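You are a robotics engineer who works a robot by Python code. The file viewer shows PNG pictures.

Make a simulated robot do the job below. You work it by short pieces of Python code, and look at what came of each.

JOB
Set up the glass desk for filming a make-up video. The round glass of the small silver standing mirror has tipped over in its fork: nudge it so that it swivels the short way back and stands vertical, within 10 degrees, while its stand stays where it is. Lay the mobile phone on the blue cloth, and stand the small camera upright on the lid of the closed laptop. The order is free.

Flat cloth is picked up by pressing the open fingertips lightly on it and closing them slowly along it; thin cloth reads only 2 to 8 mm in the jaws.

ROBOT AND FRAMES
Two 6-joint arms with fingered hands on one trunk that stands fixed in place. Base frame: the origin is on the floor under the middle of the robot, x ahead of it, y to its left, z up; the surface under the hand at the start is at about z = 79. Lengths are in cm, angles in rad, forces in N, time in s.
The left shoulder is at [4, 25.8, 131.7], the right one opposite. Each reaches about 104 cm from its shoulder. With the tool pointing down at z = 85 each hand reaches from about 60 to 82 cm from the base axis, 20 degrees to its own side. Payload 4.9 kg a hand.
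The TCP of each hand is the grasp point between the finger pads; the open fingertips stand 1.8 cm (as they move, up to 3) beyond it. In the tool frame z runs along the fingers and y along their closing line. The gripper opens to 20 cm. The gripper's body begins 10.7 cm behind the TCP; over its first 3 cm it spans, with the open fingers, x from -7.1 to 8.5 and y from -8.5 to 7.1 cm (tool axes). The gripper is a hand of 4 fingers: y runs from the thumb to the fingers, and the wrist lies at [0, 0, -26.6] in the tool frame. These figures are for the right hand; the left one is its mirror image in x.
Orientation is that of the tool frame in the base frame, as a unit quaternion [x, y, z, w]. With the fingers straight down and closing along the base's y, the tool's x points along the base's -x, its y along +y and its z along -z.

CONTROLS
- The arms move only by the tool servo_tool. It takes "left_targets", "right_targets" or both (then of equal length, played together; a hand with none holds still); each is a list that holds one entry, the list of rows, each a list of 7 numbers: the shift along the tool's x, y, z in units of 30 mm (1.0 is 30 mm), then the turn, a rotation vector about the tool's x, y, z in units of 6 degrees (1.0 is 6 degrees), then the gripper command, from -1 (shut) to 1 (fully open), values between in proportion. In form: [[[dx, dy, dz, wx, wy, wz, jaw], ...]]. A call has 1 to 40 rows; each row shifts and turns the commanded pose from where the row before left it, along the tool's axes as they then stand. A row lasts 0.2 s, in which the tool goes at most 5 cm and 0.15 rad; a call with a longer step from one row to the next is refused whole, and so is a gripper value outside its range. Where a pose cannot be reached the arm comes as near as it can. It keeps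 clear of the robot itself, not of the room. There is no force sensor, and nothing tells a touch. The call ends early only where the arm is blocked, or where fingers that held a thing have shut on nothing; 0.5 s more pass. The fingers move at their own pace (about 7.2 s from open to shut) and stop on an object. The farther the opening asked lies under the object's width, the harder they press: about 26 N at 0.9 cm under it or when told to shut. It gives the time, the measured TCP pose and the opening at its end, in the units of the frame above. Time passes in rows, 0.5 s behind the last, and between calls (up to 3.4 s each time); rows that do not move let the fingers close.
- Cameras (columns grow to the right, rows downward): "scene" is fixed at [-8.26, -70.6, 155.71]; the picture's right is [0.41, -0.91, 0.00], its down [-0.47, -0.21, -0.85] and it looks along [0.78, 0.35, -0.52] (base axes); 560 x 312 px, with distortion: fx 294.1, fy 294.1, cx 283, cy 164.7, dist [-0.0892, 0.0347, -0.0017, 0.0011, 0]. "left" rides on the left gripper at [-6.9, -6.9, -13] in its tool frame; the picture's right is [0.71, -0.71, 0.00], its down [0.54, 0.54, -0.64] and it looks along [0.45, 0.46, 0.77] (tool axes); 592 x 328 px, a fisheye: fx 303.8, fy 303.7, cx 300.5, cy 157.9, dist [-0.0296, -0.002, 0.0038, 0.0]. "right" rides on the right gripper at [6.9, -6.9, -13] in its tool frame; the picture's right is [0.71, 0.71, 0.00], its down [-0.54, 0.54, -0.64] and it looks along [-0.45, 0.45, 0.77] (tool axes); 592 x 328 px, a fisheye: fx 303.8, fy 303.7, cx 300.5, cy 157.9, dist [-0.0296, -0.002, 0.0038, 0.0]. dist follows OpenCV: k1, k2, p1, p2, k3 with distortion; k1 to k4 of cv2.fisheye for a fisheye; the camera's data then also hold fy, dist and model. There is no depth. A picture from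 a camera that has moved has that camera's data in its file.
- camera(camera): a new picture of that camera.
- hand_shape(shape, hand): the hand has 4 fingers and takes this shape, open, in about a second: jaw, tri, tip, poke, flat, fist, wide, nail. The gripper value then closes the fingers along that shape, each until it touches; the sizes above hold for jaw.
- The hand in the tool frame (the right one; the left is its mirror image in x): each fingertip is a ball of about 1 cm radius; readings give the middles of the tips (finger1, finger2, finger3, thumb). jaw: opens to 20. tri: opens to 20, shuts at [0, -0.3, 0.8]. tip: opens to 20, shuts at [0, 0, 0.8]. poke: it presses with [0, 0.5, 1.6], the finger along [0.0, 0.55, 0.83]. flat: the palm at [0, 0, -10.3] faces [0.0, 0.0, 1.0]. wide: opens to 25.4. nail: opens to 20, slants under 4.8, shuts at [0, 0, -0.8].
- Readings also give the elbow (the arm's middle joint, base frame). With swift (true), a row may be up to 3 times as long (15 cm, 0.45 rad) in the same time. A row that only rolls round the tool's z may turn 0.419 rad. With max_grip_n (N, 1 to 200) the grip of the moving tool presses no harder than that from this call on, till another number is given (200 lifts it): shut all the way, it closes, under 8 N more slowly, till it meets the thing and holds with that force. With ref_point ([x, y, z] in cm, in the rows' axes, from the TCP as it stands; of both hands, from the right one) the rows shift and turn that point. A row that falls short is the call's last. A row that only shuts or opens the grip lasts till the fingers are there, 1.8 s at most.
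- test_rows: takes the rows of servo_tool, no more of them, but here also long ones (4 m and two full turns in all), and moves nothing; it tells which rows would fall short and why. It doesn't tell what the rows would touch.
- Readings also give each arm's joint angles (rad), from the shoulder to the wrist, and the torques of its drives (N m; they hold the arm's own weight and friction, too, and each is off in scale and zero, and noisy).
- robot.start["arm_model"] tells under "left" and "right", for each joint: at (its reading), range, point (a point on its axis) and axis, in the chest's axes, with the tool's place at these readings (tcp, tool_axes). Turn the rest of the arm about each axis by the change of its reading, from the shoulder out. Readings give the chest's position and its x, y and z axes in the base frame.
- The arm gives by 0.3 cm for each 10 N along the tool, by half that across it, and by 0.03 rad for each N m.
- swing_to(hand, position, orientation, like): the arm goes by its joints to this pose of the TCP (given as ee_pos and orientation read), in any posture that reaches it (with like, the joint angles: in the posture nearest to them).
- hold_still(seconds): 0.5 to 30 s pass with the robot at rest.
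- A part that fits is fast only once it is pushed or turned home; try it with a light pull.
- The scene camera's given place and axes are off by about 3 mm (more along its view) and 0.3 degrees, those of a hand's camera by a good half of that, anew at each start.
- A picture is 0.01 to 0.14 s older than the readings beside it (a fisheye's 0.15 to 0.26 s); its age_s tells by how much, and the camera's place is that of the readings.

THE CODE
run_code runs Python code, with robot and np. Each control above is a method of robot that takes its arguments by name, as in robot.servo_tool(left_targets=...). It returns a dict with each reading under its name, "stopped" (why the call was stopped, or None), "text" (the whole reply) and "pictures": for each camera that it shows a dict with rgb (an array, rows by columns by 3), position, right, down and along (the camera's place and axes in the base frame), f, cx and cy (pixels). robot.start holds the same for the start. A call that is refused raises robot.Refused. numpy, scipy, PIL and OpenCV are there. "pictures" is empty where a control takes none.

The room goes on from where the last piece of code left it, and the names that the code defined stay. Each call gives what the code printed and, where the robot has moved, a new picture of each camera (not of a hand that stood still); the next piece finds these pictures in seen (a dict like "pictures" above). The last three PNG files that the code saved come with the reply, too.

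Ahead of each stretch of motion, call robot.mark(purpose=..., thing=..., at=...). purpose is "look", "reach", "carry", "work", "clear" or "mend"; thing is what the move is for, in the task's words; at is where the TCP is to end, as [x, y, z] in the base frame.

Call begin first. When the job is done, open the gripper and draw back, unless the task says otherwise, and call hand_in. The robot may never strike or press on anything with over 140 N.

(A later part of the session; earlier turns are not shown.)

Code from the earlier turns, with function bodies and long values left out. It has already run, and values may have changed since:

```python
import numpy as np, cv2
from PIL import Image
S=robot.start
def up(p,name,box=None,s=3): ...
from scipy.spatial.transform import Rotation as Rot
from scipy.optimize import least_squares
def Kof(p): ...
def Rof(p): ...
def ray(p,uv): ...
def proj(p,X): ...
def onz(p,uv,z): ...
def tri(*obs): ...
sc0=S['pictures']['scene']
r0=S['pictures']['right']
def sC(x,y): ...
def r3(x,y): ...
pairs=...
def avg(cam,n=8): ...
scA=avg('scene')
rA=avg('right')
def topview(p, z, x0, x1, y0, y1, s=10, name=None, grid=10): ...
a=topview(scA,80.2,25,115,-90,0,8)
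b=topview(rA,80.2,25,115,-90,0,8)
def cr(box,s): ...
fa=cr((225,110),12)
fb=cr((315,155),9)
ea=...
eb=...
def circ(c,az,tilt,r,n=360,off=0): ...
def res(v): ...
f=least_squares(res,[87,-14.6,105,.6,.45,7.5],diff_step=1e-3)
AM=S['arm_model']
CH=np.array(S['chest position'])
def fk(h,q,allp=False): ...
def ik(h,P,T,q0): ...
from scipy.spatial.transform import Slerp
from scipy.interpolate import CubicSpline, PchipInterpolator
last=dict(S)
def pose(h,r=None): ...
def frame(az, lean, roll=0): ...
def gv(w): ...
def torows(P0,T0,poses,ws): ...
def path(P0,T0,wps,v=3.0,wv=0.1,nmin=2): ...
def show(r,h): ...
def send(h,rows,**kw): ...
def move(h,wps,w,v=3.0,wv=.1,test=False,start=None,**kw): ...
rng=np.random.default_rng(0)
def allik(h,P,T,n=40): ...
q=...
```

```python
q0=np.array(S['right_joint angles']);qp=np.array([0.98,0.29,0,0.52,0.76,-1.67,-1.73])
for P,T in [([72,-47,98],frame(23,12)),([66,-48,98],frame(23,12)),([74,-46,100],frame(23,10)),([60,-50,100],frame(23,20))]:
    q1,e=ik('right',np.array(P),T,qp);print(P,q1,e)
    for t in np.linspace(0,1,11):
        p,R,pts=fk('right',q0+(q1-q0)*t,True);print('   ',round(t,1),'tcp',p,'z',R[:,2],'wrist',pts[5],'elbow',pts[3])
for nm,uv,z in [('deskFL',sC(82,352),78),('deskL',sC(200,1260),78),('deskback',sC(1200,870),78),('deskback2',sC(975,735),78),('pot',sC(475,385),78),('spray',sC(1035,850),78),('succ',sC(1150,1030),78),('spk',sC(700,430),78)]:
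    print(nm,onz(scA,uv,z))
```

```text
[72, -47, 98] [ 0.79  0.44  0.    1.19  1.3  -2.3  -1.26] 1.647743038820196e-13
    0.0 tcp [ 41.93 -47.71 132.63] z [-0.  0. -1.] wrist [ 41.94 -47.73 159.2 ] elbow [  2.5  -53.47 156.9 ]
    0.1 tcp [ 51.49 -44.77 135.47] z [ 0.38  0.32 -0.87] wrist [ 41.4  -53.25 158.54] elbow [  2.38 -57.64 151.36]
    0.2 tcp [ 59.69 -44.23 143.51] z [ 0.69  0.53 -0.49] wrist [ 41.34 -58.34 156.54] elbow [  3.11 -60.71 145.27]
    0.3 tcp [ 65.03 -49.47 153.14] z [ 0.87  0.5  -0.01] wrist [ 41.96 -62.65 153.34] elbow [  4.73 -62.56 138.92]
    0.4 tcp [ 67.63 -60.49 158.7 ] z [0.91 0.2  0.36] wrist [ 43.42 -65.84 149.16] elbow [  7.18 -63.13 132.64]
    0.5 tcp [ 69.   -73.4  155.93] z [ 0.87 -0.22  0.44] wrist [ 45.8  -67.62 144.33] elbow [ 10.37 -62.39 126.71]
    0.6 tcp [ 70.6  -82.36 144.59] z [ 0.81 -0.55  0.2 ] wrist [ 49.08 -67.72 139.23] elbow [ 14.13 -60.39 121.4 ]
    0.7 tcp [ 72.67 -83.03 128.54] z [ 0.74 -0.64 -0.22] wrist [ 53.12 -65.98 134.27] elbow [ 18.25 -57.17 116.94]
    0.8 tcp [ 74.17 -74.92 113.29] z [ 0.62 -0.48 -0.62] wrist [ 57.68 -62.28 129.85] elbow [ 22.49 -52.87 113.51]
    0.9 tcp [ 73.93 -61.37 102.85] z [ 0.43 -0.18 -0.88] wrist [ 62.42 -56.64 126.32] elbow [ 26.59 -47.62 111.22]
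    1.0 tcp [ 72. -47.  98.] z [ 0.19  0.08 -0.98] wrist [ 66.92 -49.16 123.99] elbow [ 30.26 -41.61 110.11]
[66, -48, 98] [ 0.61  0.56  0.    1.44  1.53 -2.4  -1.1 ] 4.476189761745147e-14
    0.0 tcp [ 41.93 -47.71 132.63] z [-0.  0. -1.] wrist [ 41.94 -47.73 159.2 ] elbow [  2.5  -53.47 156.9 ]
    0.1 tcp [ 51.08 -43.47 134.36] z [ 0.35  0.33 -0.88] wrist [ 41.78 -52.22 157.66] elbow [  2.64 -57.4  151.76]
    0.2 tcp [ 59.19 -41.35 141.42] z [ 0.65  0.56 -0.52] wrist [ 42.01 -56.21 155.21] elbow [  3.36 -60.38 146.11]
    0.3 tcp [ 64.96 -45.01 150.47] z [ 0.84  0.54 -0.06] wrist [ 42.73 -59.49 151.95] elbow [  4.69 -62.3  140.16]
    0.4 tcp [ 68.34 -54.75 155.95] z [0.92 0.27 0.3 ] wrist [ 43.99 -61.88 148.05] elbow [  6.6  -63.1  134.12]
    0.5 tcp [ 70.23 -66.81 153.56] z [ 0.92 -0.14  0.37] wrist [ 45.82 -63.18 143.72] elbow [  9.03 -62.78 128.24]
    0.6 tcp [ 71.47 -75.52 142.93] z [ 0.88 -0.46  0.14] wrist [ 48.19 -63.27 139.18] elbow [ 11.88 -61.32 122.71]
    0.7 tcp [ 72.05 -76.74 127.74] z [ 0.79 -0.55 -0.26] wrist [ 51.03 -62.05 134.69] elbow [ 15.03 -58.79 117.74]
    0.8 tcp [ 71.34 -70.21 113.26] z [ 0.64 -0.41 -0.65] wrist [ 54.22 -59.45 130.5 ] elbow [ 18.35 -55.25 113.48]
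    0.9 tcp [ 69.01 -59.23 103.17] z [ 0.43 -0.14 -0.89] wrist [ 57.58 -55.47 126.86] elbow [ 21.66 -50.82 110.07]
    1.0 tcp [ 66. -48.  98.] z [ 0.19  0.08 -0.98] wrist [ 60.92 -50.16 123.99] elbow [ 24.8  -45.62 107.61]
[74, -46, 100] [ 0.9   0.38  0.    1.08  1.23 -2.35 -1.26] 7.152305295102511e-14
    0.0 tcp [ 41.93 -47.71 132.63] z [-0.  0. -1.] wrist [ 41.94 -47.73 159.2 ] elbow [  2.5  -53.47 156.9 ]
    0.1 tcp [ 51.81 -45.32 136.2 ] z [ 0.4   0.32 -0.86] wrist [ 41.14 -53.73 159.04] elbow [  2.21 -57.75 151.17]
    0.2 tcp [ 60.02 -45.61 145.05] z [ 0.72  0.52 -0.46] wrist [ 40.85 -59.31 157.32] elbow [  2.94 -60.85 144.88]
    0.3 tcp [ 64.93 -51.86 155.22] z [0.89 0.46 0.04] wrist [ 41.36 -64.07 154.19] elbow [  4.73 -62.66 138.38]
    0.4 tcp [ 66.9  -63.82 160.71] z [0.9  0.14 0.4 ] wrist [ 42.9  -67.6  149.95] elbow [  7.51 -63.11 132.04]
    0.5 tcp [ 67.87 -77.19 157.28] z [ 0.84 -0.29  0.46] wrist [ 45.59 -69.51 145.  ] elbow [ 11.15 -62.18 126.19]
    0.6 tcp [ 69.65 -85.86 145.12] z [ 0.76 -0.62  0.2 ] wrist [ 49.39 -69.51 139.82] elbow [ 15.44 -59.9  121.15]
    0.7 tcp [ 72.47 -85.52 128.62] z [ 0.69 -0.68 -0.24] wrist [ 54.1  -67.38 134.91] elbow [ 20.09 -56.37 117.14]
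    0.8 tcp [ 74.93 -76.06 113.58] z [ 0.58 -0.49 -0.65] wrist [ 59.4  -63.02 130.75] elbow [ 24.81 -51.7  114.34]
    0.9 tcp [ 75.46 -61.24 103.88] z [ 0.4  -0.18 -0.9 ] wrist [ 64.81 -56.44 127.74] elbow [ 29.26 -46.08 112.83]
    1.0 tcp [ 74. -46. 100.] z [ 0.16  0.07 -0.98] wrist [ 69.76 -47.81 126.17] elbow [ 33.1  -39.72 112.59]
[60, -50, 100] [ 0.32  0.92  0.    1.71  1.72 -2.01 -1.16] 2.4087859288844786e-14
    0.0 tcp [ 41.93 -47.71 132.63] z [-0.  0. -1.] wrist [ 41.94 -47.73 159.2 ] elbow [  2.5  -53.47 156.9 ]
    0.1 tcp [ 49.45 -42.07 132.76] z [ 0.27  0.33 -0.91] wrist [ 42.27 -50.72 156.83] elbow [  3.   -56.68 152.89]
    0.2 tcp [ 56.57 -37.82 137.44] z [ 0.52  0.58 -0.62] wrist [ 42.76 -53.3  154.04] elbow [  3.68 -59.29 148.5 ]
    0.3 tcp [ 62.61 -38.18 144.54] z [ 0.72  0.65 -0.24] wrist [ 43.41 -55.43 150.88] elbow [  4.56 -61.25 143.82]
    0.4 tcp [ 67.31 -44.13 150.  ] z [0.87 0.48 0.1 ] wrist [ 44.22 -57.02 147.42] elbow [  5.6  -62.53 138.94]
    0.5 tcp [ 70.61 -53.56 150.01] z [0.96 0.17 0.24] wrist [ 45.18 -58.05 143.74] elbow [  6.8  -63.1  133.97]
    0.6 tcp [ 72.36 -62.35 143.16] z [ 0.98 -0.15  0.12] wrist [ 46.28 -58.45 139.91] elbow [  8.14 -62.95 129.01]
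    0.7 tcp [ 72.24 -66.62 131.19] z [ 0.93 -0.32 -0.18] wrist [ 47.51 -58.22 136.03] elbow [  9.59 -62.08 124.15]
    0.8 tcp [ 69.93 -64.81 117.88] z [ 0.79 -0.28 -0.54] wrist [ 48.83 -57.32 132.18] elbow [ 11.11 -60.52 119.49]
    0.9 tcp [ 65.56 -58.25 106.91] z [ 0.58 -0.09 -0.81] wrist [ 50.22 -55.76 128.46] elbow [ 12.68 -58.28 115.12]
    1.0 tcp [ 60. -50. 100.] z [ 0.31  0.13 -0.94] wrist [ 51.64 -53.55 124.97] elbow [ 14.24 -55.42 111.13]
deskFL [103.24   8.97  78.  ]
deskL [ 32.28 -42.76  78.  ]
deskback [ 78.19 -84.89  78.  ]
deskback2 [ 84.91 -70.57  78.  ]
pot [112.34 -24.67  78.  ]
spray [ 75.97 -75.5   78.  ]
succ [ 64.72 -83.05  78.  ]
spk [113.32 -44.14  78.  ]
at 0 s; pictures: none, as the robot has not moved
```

```python
def handcam(h,P,T):
    p0=S['pictures'][h];P0,T0=pose(h,S);p=dict(p0)
    p['position']=np.array(P)+T@T0.T@(p0['position']-P0)
    for k in('right','down','along'):p[k]=T@T0.T@p0[k]
    return p
pts=np.array([[77.8,-45.3,81],[92.5,-59.5,93],[86.5,-14.8,105]])
for P,T in [([60,-50,100],frame(23,20)),([60,-50,100],frame(0,20)),([60,-50,102],frame(-10,25)),([62,-48,103],frame(-10,28,0)),([62,-48,104],frame(0,28,12)),([62,-48,104],frame(10,28,25))]:
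    q1,e=ik('right',np.array(P),T,qp);print(P,q1,round(e,2),proj(handcam('right',P,T),pts).round().tolist())
    pp=np.array([fk('right',q0+(q1-q0)*t)[0] for t in np.linspace(0,1,21)]);print('   wall',(pp@[.588,-.809,0]).max())
```

```text
[60, -50, 100] [ 0.32  0.92  0.    1.71  1.72 -2.01 -1.16] 0.0 [[229.0, 68.0], [59.0, 77.0], [239.0, 302.0]]
   wall 96.37738631173946
[60, -50, 100] [ 0.3   0.87  0.    1.8   1.57 -2.05 -0.71] 0.0 [[271.0, 99.0], [117.0, 144.0], [334.0, 326.0]]
   wall 94.50018042380574
[60, -50, 102] [ 0.26  0.93  0.    1.89  1.48 -1.97 -0.51] 0.0 [[307.0, 88.0], [162.0, 140.0], [379.0, 312.0]]
   wall 91.335862337486
[62, -48, 103] [ 0.31  0.82  0.    1.9   1.39 -2.02 -0.51] 0.0 [[312.0, 62.0], [162.0, 114.0], [382.0, 300.0]]
   wall 91.15160055059947
[62, -48, 104] [ 0.3   0.9   0.    1.88  1.5  -1.93 -0.5 ] 0.0 [[304.0, 47.0], [159.0, 112.0], [391.0, 276.0]]
   wall 91.15103840243624
[62, -48, 104] [ 0.3   0.95  0.    1.84  1.59 -1.85 -0.49] 0.0 [[291.0, 40.0], [153.0, 120.0], [400.0, 258.0]]
   wall 91.72773681317686
at 0 s; pictures: none, as the robot has not moved
```

```python
P=np.array([62,-48,102.]);T=frame(-10,24)
q1,e=ik('right',P,T,qp);print(q1,e)
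robot.mark(purpose='reach',thing='mobile phone',at=P.tolist())
try:
    r=robot.swing_to(hand='right',position=P.tolist(),orientation=Rot.from_matrix(T).as_quat().tolist(),like=q1.tolist());last.update(r);show(r,'right')
    r=robot.hand_shape(shape='tip',hand='right');last.update(r);show(r,'right')
except robot.Refused as ex: print('refused',ex)
```

```text
[ 0.36  0.75  0.    1.85  1.44 -2.14 -0.49] 5.1184033458027184e-14
right t 9.2 stop None pos [62.09, -47.87, 101.95] q [0.084, 0.975, -0.019, 0.205] w 20.0
  tips [[10.87, 0.01, 0.75], [0.03, 10.87, 0.73], [-11.07, -0.05, 0.83], [0.03, -10.97, 0.82]] 
  joints [0.361, 0.749, 0.0, 1.843, 1.435, -2.152, -0.49] tq [20.28, 15.82, 0.53, 9.84, -0.41, 0.59, 0.05]
  tipsW [[52.59, -46.22, 96.88], [64.22, -37.21, 101.24], [72.39, -49.71, 105.65], [60.51, -58.73, 101.22]]
right t 10.1 stop None pos [62.07, -47.89, 101.96] q [0.084, 0.975, -0.019, 0.206] w 20.0
  tips [[14.2, 0.0, -1.04], [0.03, 10.87, 0.73], [-14.23, -0.01, -1.0], [0.03, -10.97, 0.82]] 
  joints [0.361, 0.749, 0.0, 1.843, 1.435, -2.152, -0.489] tq [19.48, 16.19, 0.32, 10.55, -0.36, 0.7, 0.07]
  tipsW [[48.86, -45.6, 97.16], [64.2, -37.23, 101.25], [74.49, -50.05, 108.63], [60.49, -58.75, 101.22]]
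at 10 s; pictures: scene, right
```

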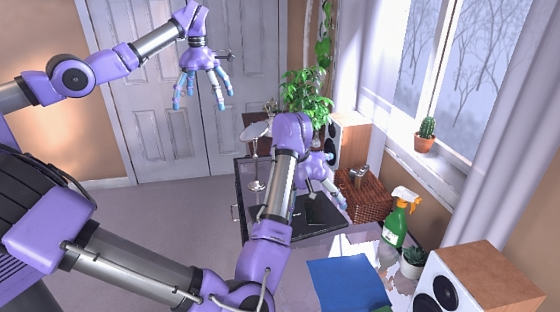

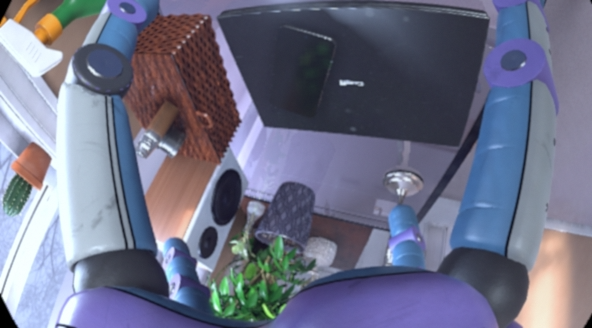

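```python
rB=avg('right');scB=avg('scene')
def gam(p,g=.6):
    q=dict(p);q['rgb']=(255*(p['rgb']/255.)**g).astype(np.uint8);return q
def stretch(p,lo,hi):
    q=dict(p);q['rgb']=np.clip((p['rgb'].astype(float)-lo)/(hi-lo)*255,0,255).astype(np.uint8);return q
up(stretch(rB,20,140),'a.png',box=(205,0,505,160),s=6)
up(rB,'b.png',box=(115,80,215,180),s=10)
up(scB,'c.png',box=(225,110,285,200),s=12)
print(rB['position'])
```

```text
[ 49.33 -52.82 111.12]
at 10 s; pictures: a.png, b.png, c.png
```

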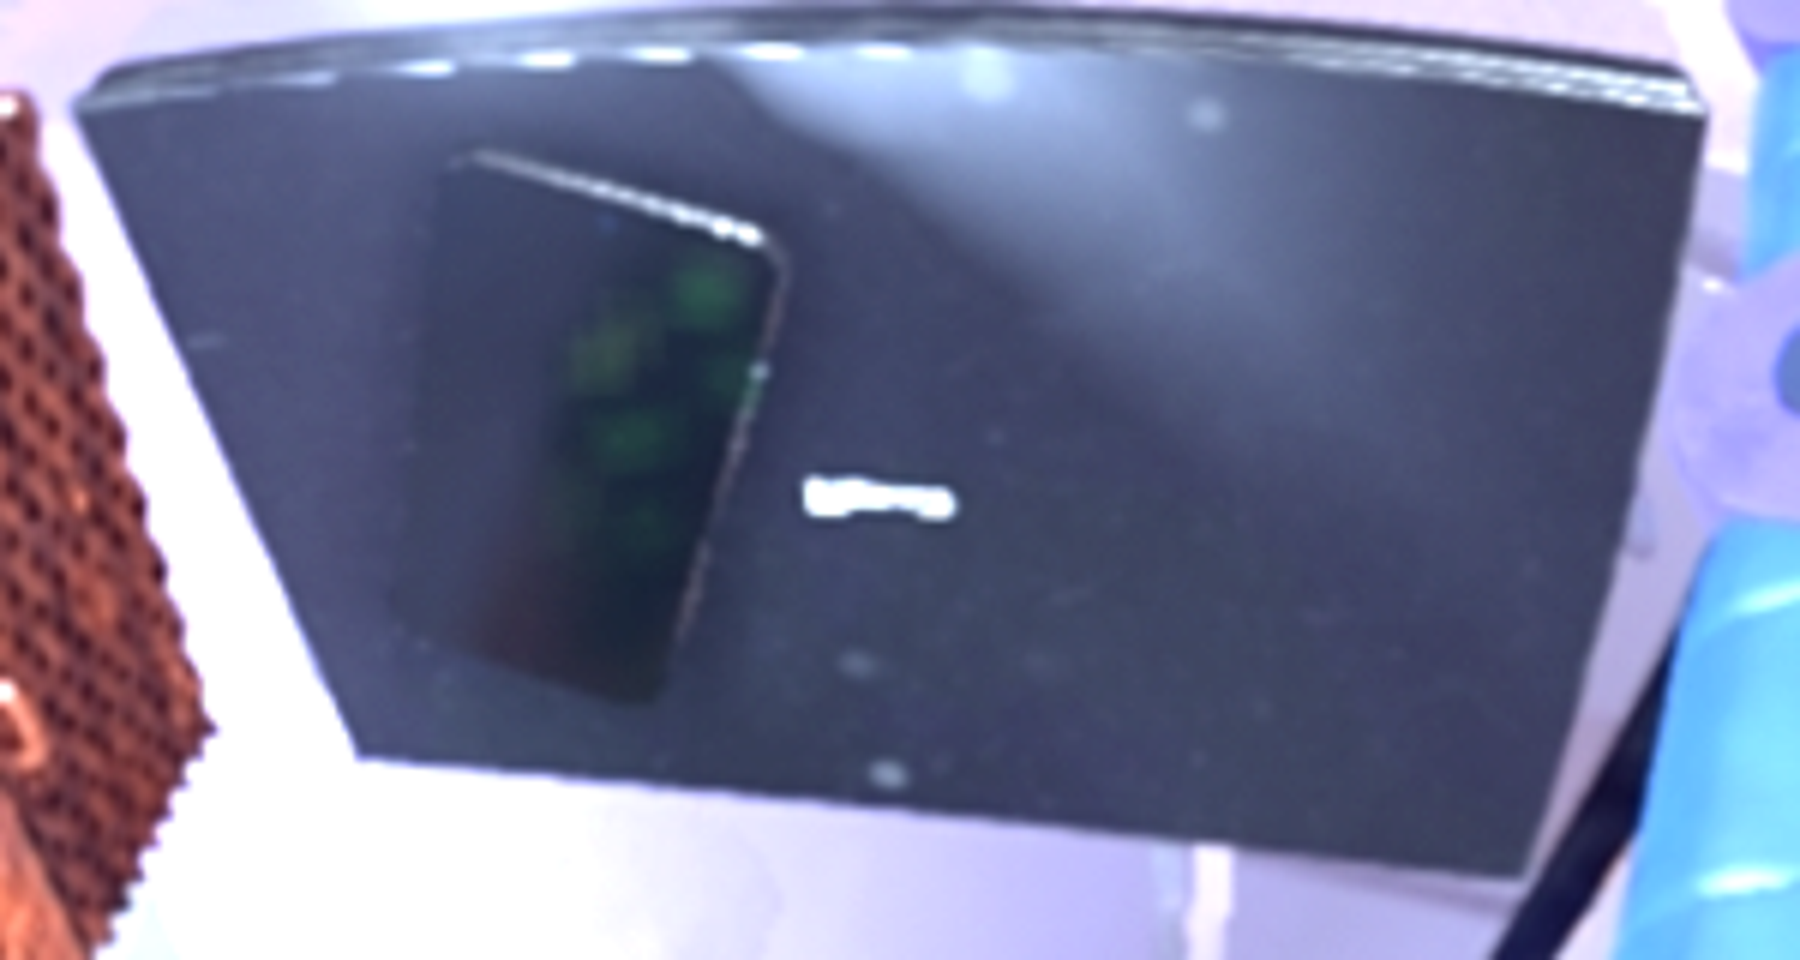

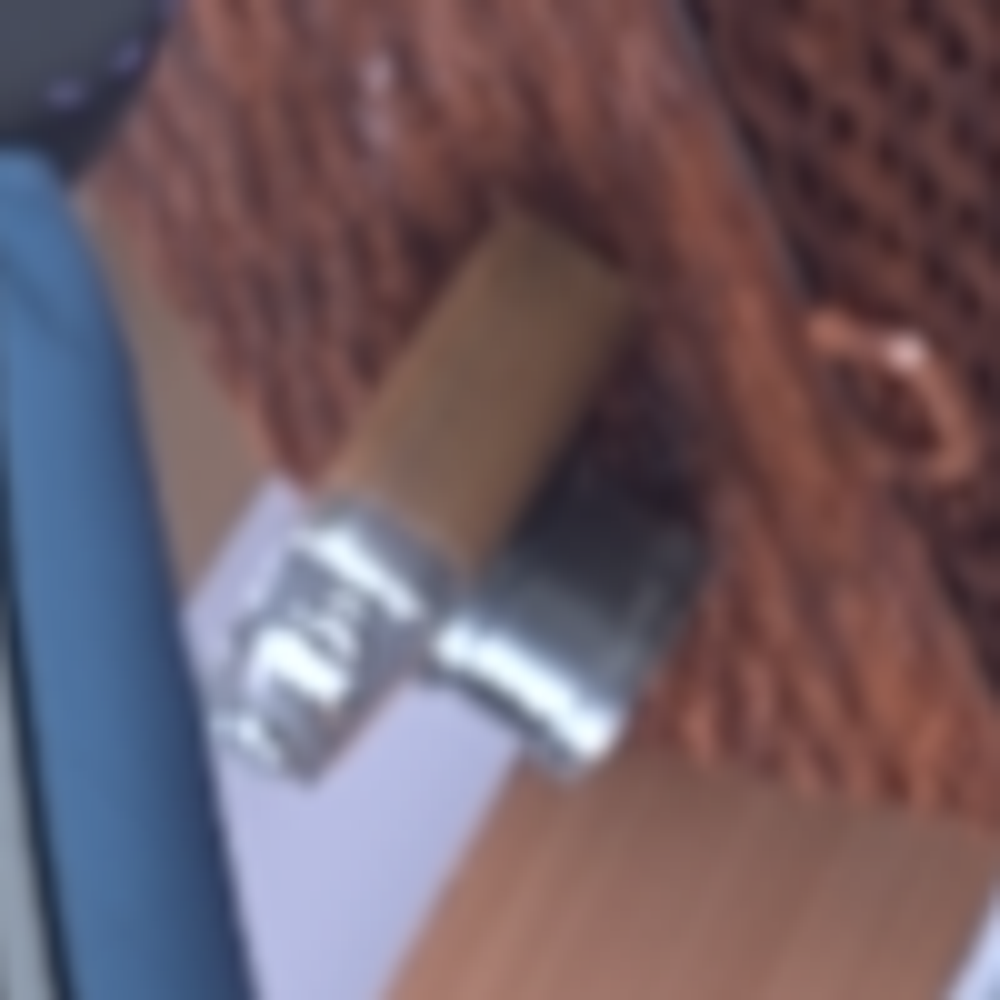

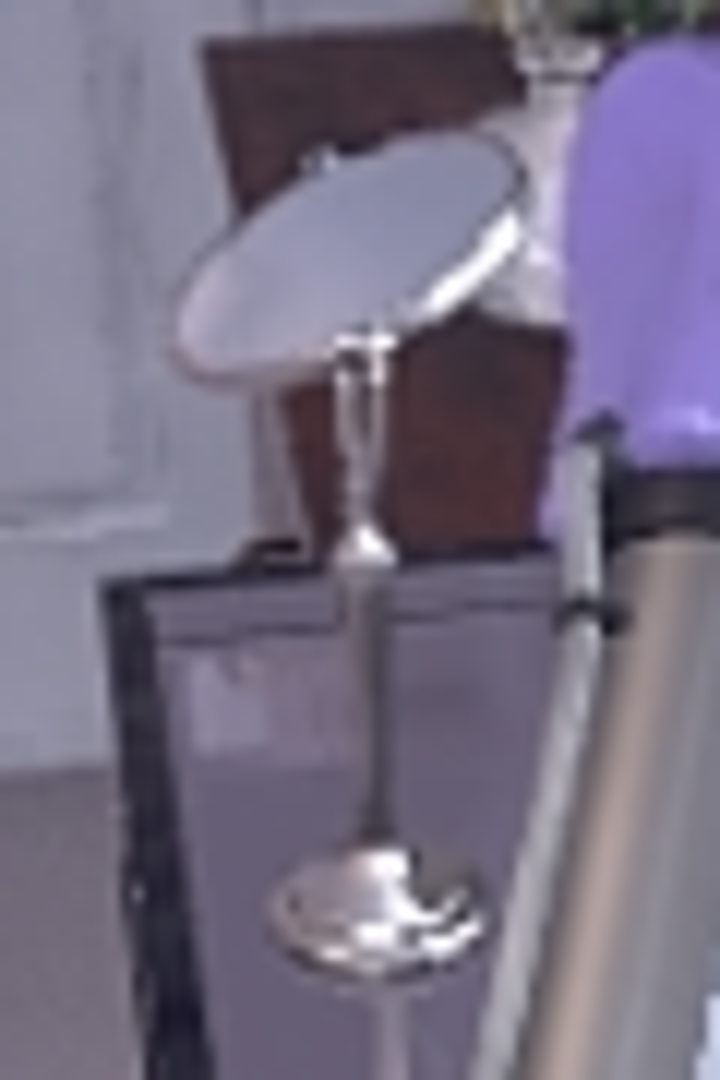

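```python
fB=cr((205,0),6)
for k,c in {'lapNL':(1705,112),'lapFL':(1522,880),'lapFR':(358,757),'lapNR':(74,108),'logo':(880,499),'phNL':(790,248),'phNR':(440,148),'phFL':(658,712),'phFR':(385,622)}.items():
    a,b=pairs[k];print(k,*tri((sc0,sC(*a)),(r0,r3(*b)),(rB,fB(*c))),onz(rB,fB(*c),80 if k[0]=='l' else 80.8))
topview(stretch(rB,20,140),80.8,62,92,-60,-30,25,'a.png',5)
up(stretch(rA,20,200),'b.png',box=(195,50,365,175),s=9)
up(stretch(scA,20,160),'c.png',box=(240,182,356,254),s=13)
```

```text
lapNL [ 53.88 -36.13  80.29] [array([ 1. , -0.3]), array([2.1, 0.3]), array([-0.7, -2. ])] [ 54.01 -35.73  80.  ]
lapFL [ 69.85 -20.04  79.93] [array([ 1. , -0.8]), array([1.7, 0.3]), array([ 0.4, -2.6])] [ 70.22 -19.61  80.  ]
lapFR [ 91.32 -43.62  81.52] [array([ 0.6, -0.8]), array([-0.8, -0.3]), array([ 3.2, -0.6])] [ 94.18 -43.49  80.  ]
lapNR [ 76.95 -59.09  80.73] [array([ 0.9, -1.1]), array([-0.1, -0.5]), array([ 3.3, -1.2])] [ 78.12 -59.6   80.  ]
logo [ 73.72 -39.5   80.24] [array([ 1.1, -0.4]), array([1.1, 0.5]), array([ 1.8, -1.5])] [ 74.31 -39.39  80.  ]
phNL [ 70.07 -45.12  80.23] [array([ 0.6, -0.1]), array([0.7, 0. ]), array([ 0.5, -0.1])] [ 69.75 -45.29  80.8 ]
phNR [ 71.9  -51.63  81.55] [array([ 0.9, -0.5]), array([-0.8, -0.2]), array([4.5, 0.5])] [ 72.81 -52.09  80.8 ]
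phFL [ 82.75 -39.23  81.39] [array([ 1.4, -0.9]), array([ 1.6, -0.2]), array([ 1.5, -1.7])] [ 83.94 -38.89  80.8 ]
phFR [ 85.48 -45.88  81.57] [array([ 1.1, -0.9]), array([ 0.4, -0.3]), array([ 2.7, -1. ])] [ 86.99 -45.91  80.8 ]
at 10 s; pictures: a.png, b.png, c.png
```

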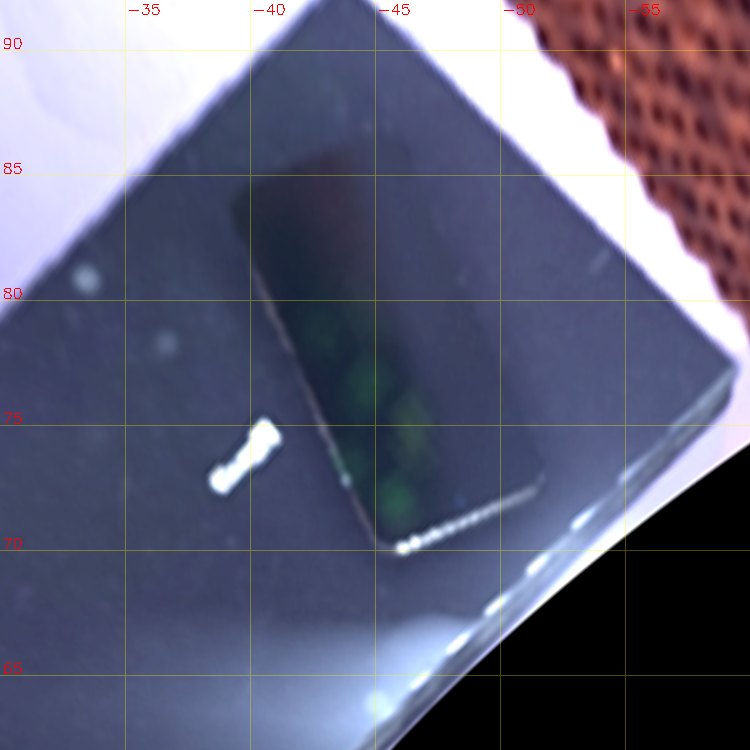

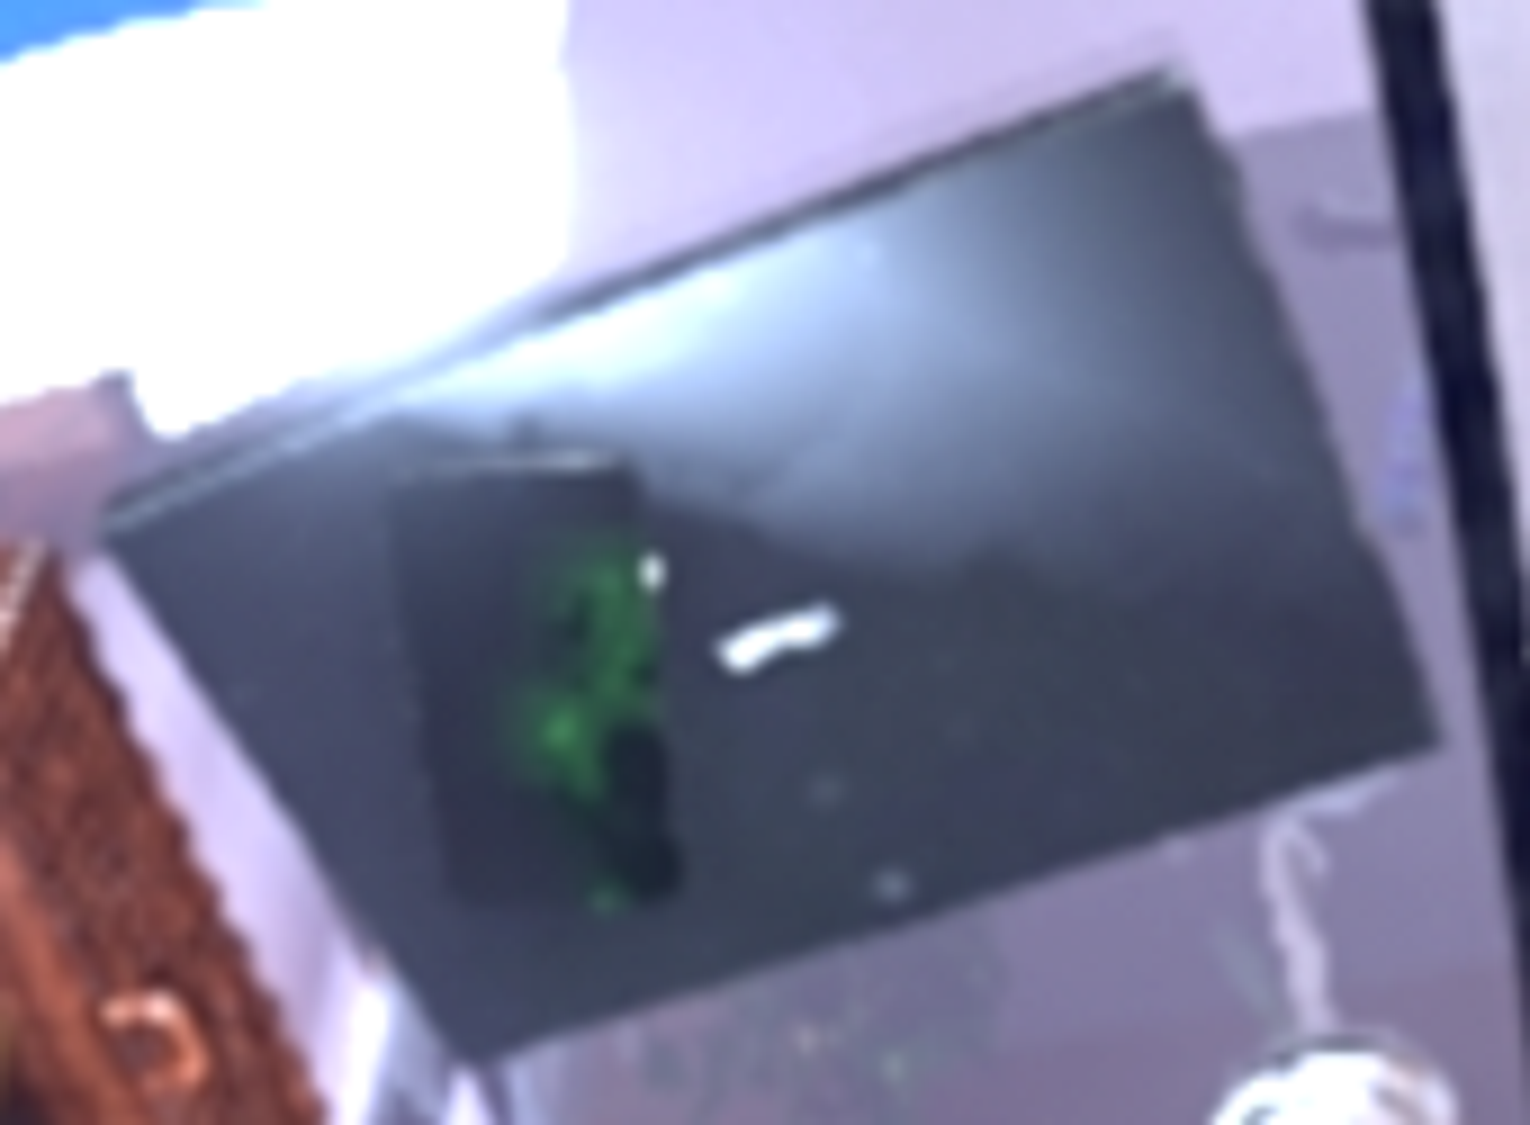

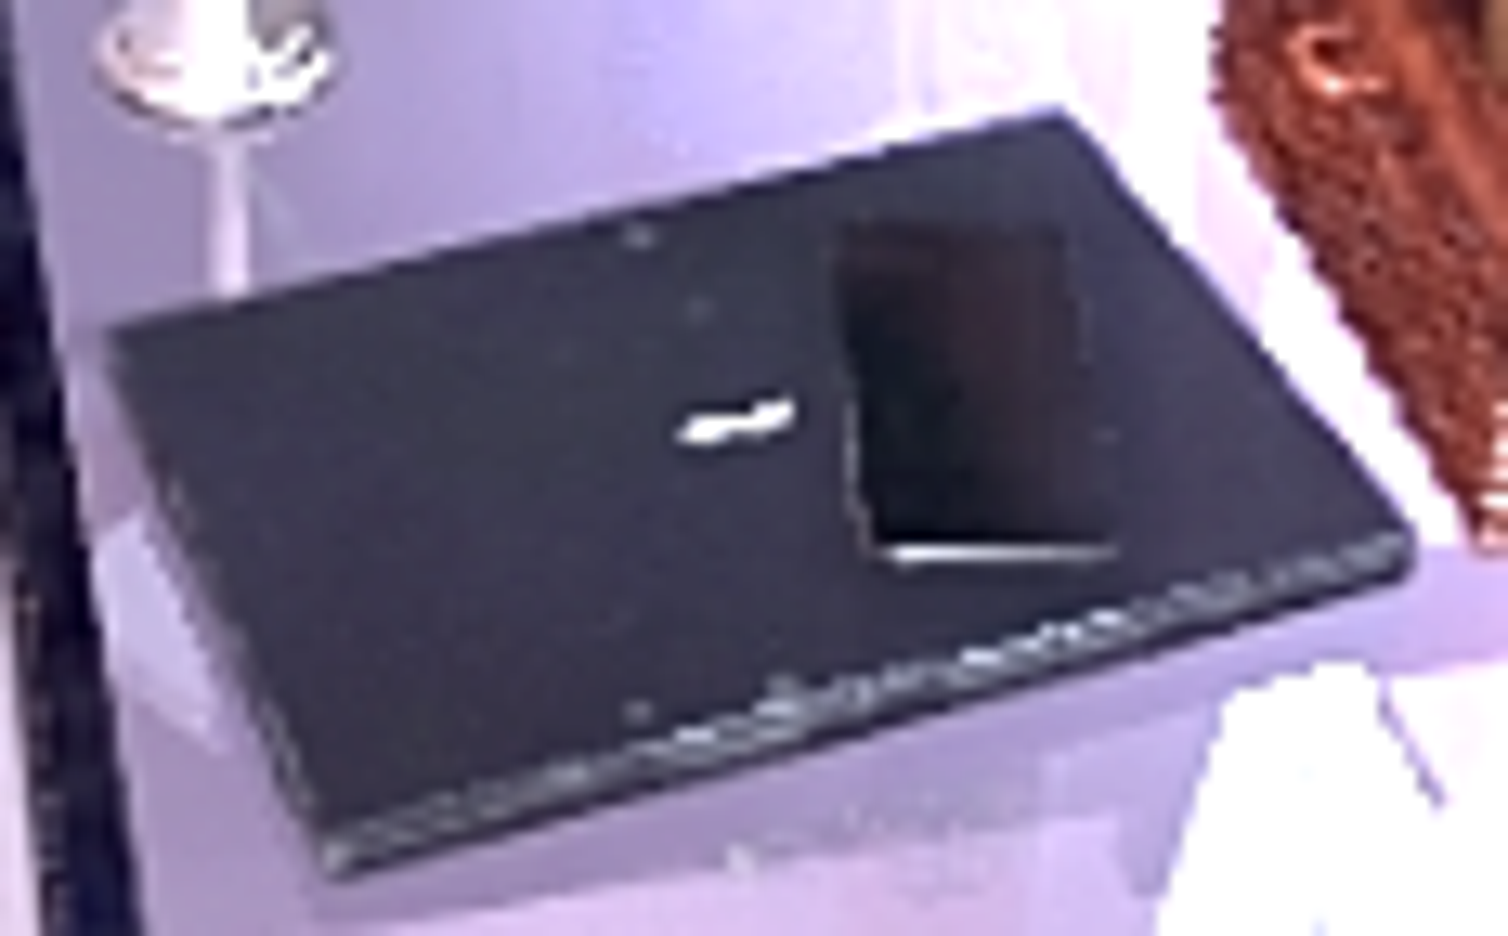

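```python
Tg=frame(24,10)
Ppre=np.array([77.2,-45.9,90.])
move('right',[(Ppre,Tg),([77.8,-45.6,83],Tg)],10,test=True)
robot.mark(purpose='reach',thing='mobile phone',at=Ppre.tolist())
r=move('right',[(Ppre,Tg)],10,v=1.4)
```

```text
11 every row is in reach
right fingertips at the last pose, as now bent (base frame): [[64.9, -51.4, 81.5], [73.5, -35.7, 82.3], [90.4, -40.1, 86.6], [82.4, -55.7, 82.3]]
right t 13.7 stop None pos [77.02, -45.98, 89.93] q [-0.207, 0.974, 0.02, 0.088] w 10.09
  tips [[14.33, 0.02, -1.06], [0.02, 5.97, 0.86], [-14.46, 0.01, -1.16], [-0.01, -6.01, 0.85]] 
  joints [0.932, 0.332, 0.0, 0.77, 0.935, -1.929, -1.593] tq [30.83, 7.61, 0.39, 15.03, -0.07, 0.78, 0.1]
  tipsW [[63.96, -51.77, 88.4], [74.71, -40.47, 89.1], [89.82, -40.28, 93.67], [79.61, -51.4, 89.08]]
at 14 s; pictures: scene, right
```

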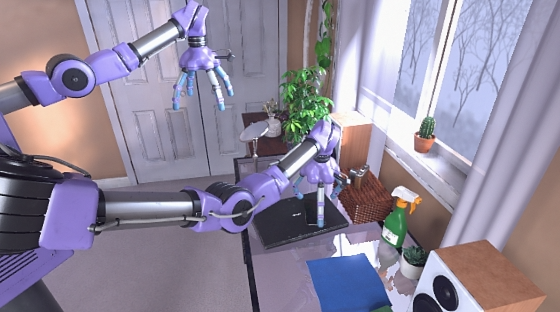

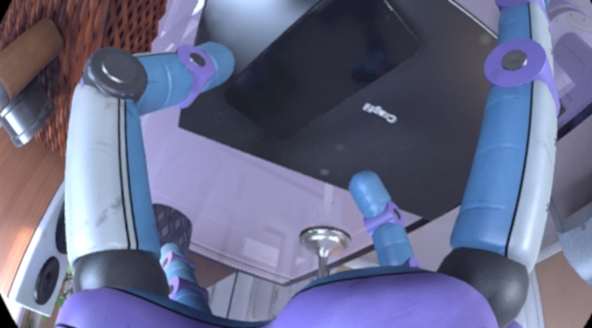

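```python
rC=avg('right');scC=avg('scene');rdC=dict(last)
up(stretch(rC,15,150),'a.png',box=(160,0,510,235),s=5)
up(gam(rC,.8),'b.png',box=(0,0,110,160),s=7)
up(scC,'c.png',box=(280,150,380,240),s=10)
```

```text
at 14 s; pictures: a.png, b.png, c.png
```

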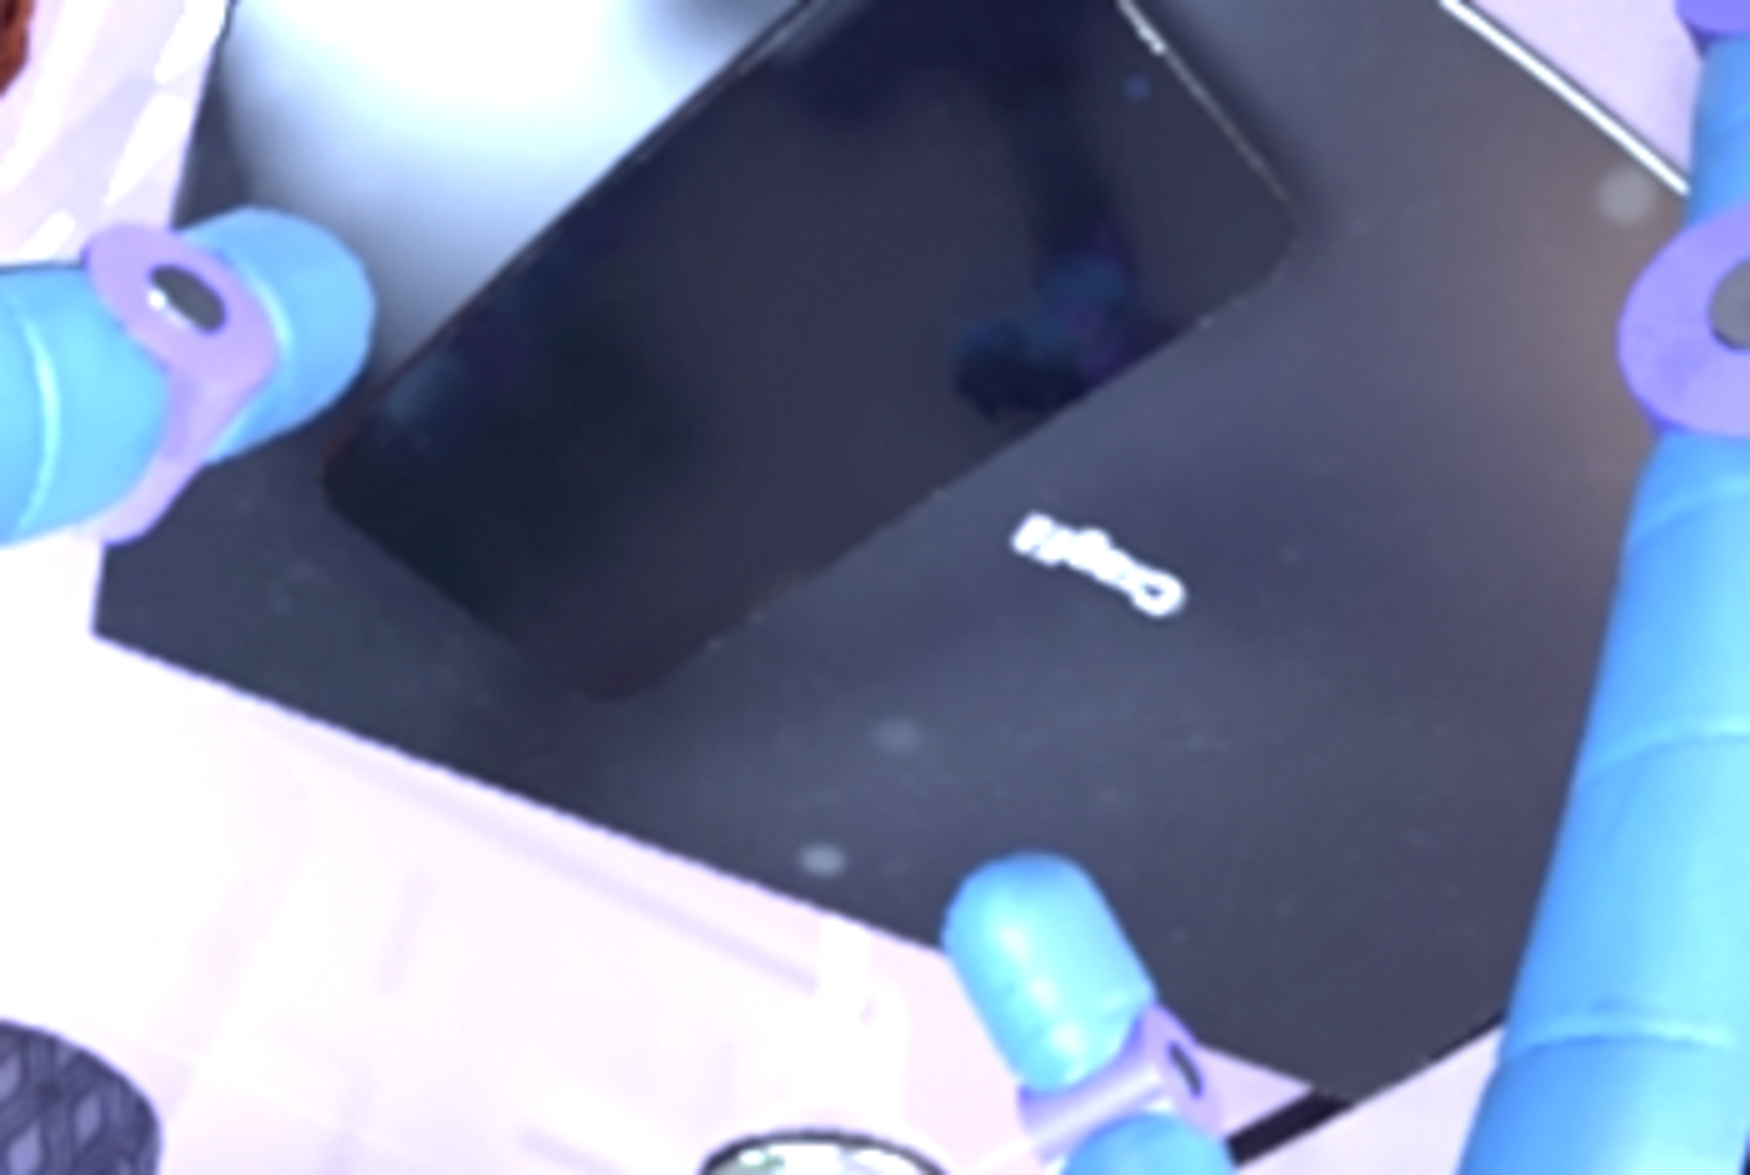

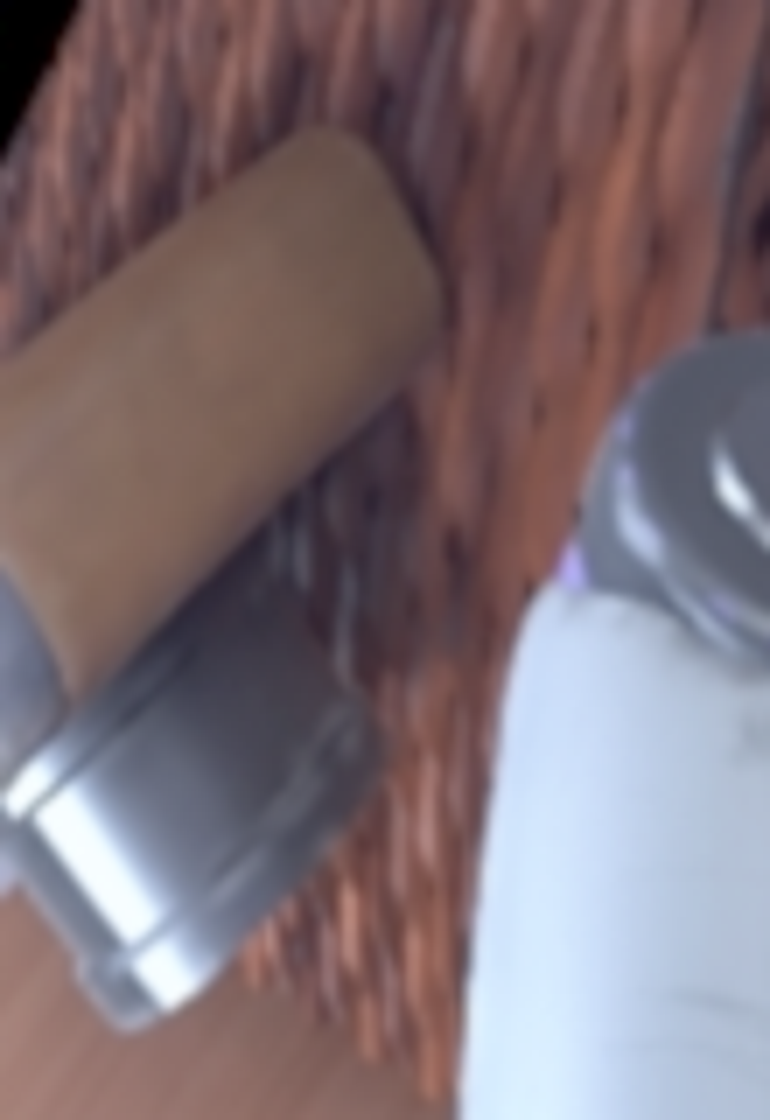

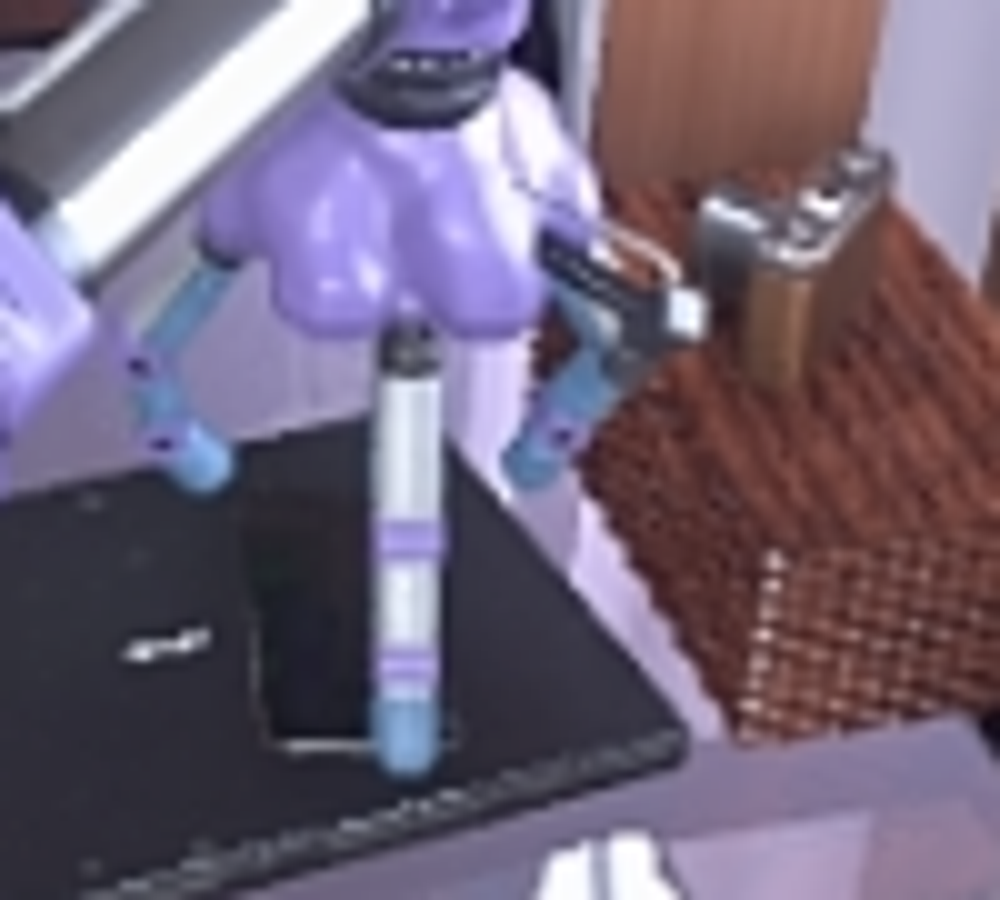

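```python
fS=cr((240,182),13);fA=cr((195,50),9);fC=cr((160,0),5);fSC=cr((280,150),10)
views={'S':('scene',scA),'A':('right',rA),'B':('right',rB),'C':('right',rC)}
obs={
'spot1':{'S':fS(640,236),'A':fA(891,886),'B':fB(888,775),'C':fC(822,860)},
'spot2':{'S':fS(697,305),'A':fA(826,790),'B':fB(856,663),'C':fC(895,737)},
'spot3':{'S':fS(785,690),'B':fB(986,77),'C':fC(1627,196)},
'spot4':{'S':fS(638,709),'B':fB(1206,114)},
'logo':{'S':fS(736,421),'A':fA(777,638),'B':fB(879,499),'C':fC(1097,563)},
'FR':{'S':fS(1058,105),'A':fA(468,1068),'B':fB(358,757),'C':fC(92,633)},
'FL':{'S':fS(103,332),'A':fA(1442,748),'B':fB(1522,880)},
'NR':{'S':fS(1414,530),'A':fA(98,538),'B':fB(74,112)},
'NL':{'S':fS(328,838),'A':fA(1192,90),'B':fB(1706,118)},
'pcam':{'B':fB(607,222),'C':fC(1137,88)},
}
Pc,Tc=pose('right',rdC);tw=np.array(rdC['right_fingertips'])@Tc.T+Pc
known=[('S',fSC(406,742),tw[0]),('S',fSC(204,464),tw[1]),('S',fSC(529,462),tw[3])]
def corr(p,d):
    q=dict(p);R=Rof(p);q['position']=p['position']+R@d[:3];R2=R@Rot.from_rotvec(np.radians(d[3:6])).as_matrix()
    q['right'],q['down'],q['along']=R2.T;return q
lidn=['spot1','spot2','spot3','spot4','logo','FR','FL','NR','NL']
def BA(verbose=True):
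    names=list(obs);vn=[v for v in views if views[v][0]!='scene']
    X0=np.array([tri(*[(views[v][1],uv) for v,uv in obs[n].items()])[0] for n in names])
    def unpack(x):
        m={'scene':x[:6],'right':x[6:12],'left':x[12:18]};o=19;cams={}
        for v,(c,p) in views.items():
            if c=='scene': cams[v]=corr(p,m[c])
            else: cams[v]=corr(p,m[c]+x[o:o+6]);o+=6
        return m,cams,x[o:].reshape(-1,3),o
    def rs(x):
        m,cams,X,o=unpack(x);r=[m['scene']/[.3,.3,.5,.3,.3,.3],m['right']/[.17,.17,.25,.17,.17,.17],m['left']/[.17,.17,.25,.17,.17,.17],x[19:o]/np.tile([.04,.04,.04,.1,.1,.1],len(vn))]
        for n,P in zip(names,X):
            for v,uv in obs[n].items(): r.append((proj(cams[v],P)-uv)/(.25 if n.startswith('spot') else .45))
            if n in lidn: r.append([(P[2]-x[18])/.1])
        for v,uv,P in known: r.append((proj(cams[v],P)-uv)/.5)
        return np.concatenate(r)
    f=least_squares(rs,np.r_[np.zeros(18),80.3,np.zeros(6*len(vn)),X0.ravel()])
    m,cams,X,o=unpack(f.x);sd=np.sqrt(np.diag(np.linalg.inv(f.jac.T@f.jac)))
    print('cost',f.cost,len(f.fun)-len(f.x),'lid',f.x[18],sd[18],m)
    if verbose:
      for n,P in zip(names,X): print(n,P,{v:(proj(cams[v],P)-uv).round(1).tolist() for v,uv in obs[n].items()})
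      print([(proj(cams[v],P)-uv).round(1).tolist() for v,uv,P in known])
    return m,cams,dict(zip(names,X)),f.x[18]
M,cams,XX,zl=BA()
topview(stretch(cams['C'],15,120),zl+.8,65,90,-57,-32,30,'a.png',5)
print(proj(cams['C'],tw),fC(1030,935),fC(265,315))
```

```text
cost 12.521295024693513 48 lid 81.18751945052831 0.14861565939280827 {'scene': array([ 0.05, -0.08,  0.35,  0.18,  0.2 ,  0.04]), 'right': array([ 0.24, -0.09, -0.08, -0.13,  0.06, -0.03]), 'left': array([-0.,  0., -0., -0.,  0.,  0.])}
spot1 [ 80.16 -33.48  81.25] {'S': [-0.2, -0.1], 'A': [0.2, -0.0], 'B': [-0.1, -0.3], 'C': [-0.1, 0.1]}
spot2 [ 77.68 -36.58  81.22] {'S': [0.1, 0.1], 'A': [-0.1, 0.2], 'B': [0.2, 0.2], 'C': [0.0, -0.1]}
spot3 [ 63.48 -44.96  81.19] {'S': [-0.1, -0.1], 'B': [0.0, 0.1], 'C': [0.0, -0.1]}
spot4 [ 61.05 -41.76  81.21] {'S': [0.1, 0.2], 'B': [0.0, 0.1]}
logo [ 73.17 -39.69  81.17] {'S': [0.1, 0.2], 'A': [0.2, -0.0], 'B': [-0.3, -0.3], 'C': [0.0, 0.3]}
FR [ 92.44 -43.44  81.16] {'S': [0.2, -0.0], 'A': [-0.5, 0.2], 'B': [0.1, 0.4], 'C': [0.2, -0.1]}
FL [ 69.23 -20.55  81.17] {'S': [0.3, -0.2], 'A': [0.2, -0.2], 'B': [-0.0, 0.1]}
NR [ 76.97 -59.01  81.16] {'S': [-0.2, -0.5], 'A': [-0.1, -0.3], 'B': [-0.0, 0.0]}
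NL [ 53.7  -36.04  81.16] {'S': [-0.2, -0.4], 'A': [-0.2, -0.2], 'B': [0.0, 0.0]}
pcam [ 70.74 -48.34  82.17] {'B': [0.0, 0.0], 'C': [0.0, -0.0]}
[[-0.1, 0.1], [0.3, -0.0], [-0.1, 0.2]]
[[521.76 -20.09]
 [360.91 183.81]
 [170.33 252.18]
 [210.34  63.01]] (365.6, 186.6) (212.6, 62.6)
at 14 s; pictures: a.png
```

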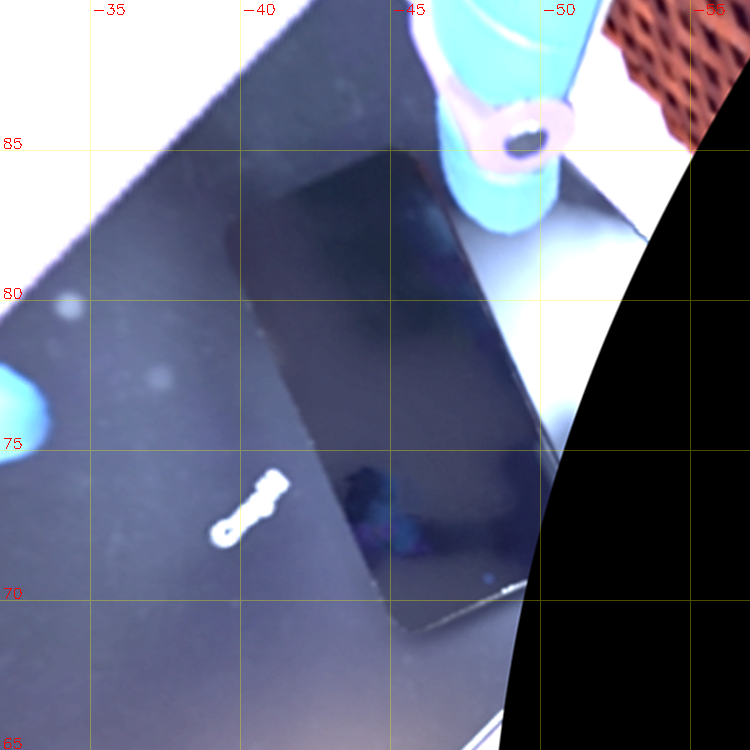

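```python
Tg=frame(23.7,6)
Pg=np.array([77.0,-45.55,82.25])-.85*Tg[:,2]
print(ik('right',Pg,Tg,last['right_joint angles']))
move('right',[(Pg,Tg)],9,v=1.5,test=True)
robot.mark(purpose='reach',thing='mobile phone',at=Pg.tolist())
r=move('right',[(Pg,Tg)],9,v=1.5)
```

```text
(array([ 1.03,  0.28,  0.  ,  0.44,  0.72, -1.69, -1.74]), np.float64(5.5878324854271355e-14))
7 every row is in reach
right fingertips at the last pose, as now bent (base frame): [[63.9, -51.4, 82.9], [74.7, -40.1, 82.4], [90.1, -39.9, 85.9], [79.5, -51.1, 82.5]]
right t 15.6 stop None pos [77.03, -45.72, 83.28] q [-0.205, 0.977, 0.01, 0.051] w 8.98
  tips [[14.59, 0.04, -1.45], [0.06, 5.47, 0.74], [-14.63, 0.01, -1.27], [-0.03, -5.5, 0.81]] 
  joints [1.042, 0.284, 0.0, 0.424, 0.717, -1.682, -1.745] tq [31.23, 5.45, 0.61, 14.26, -0.06, 0.59, 0.13]
  tipsW [[63.59, -51.58, 83.21], [74.85, -40.71, 82.53], [90.23, -39.91, 86.06], [79.35, -50.71, 82.49]]
at 16 s; pictures: scene, right
```

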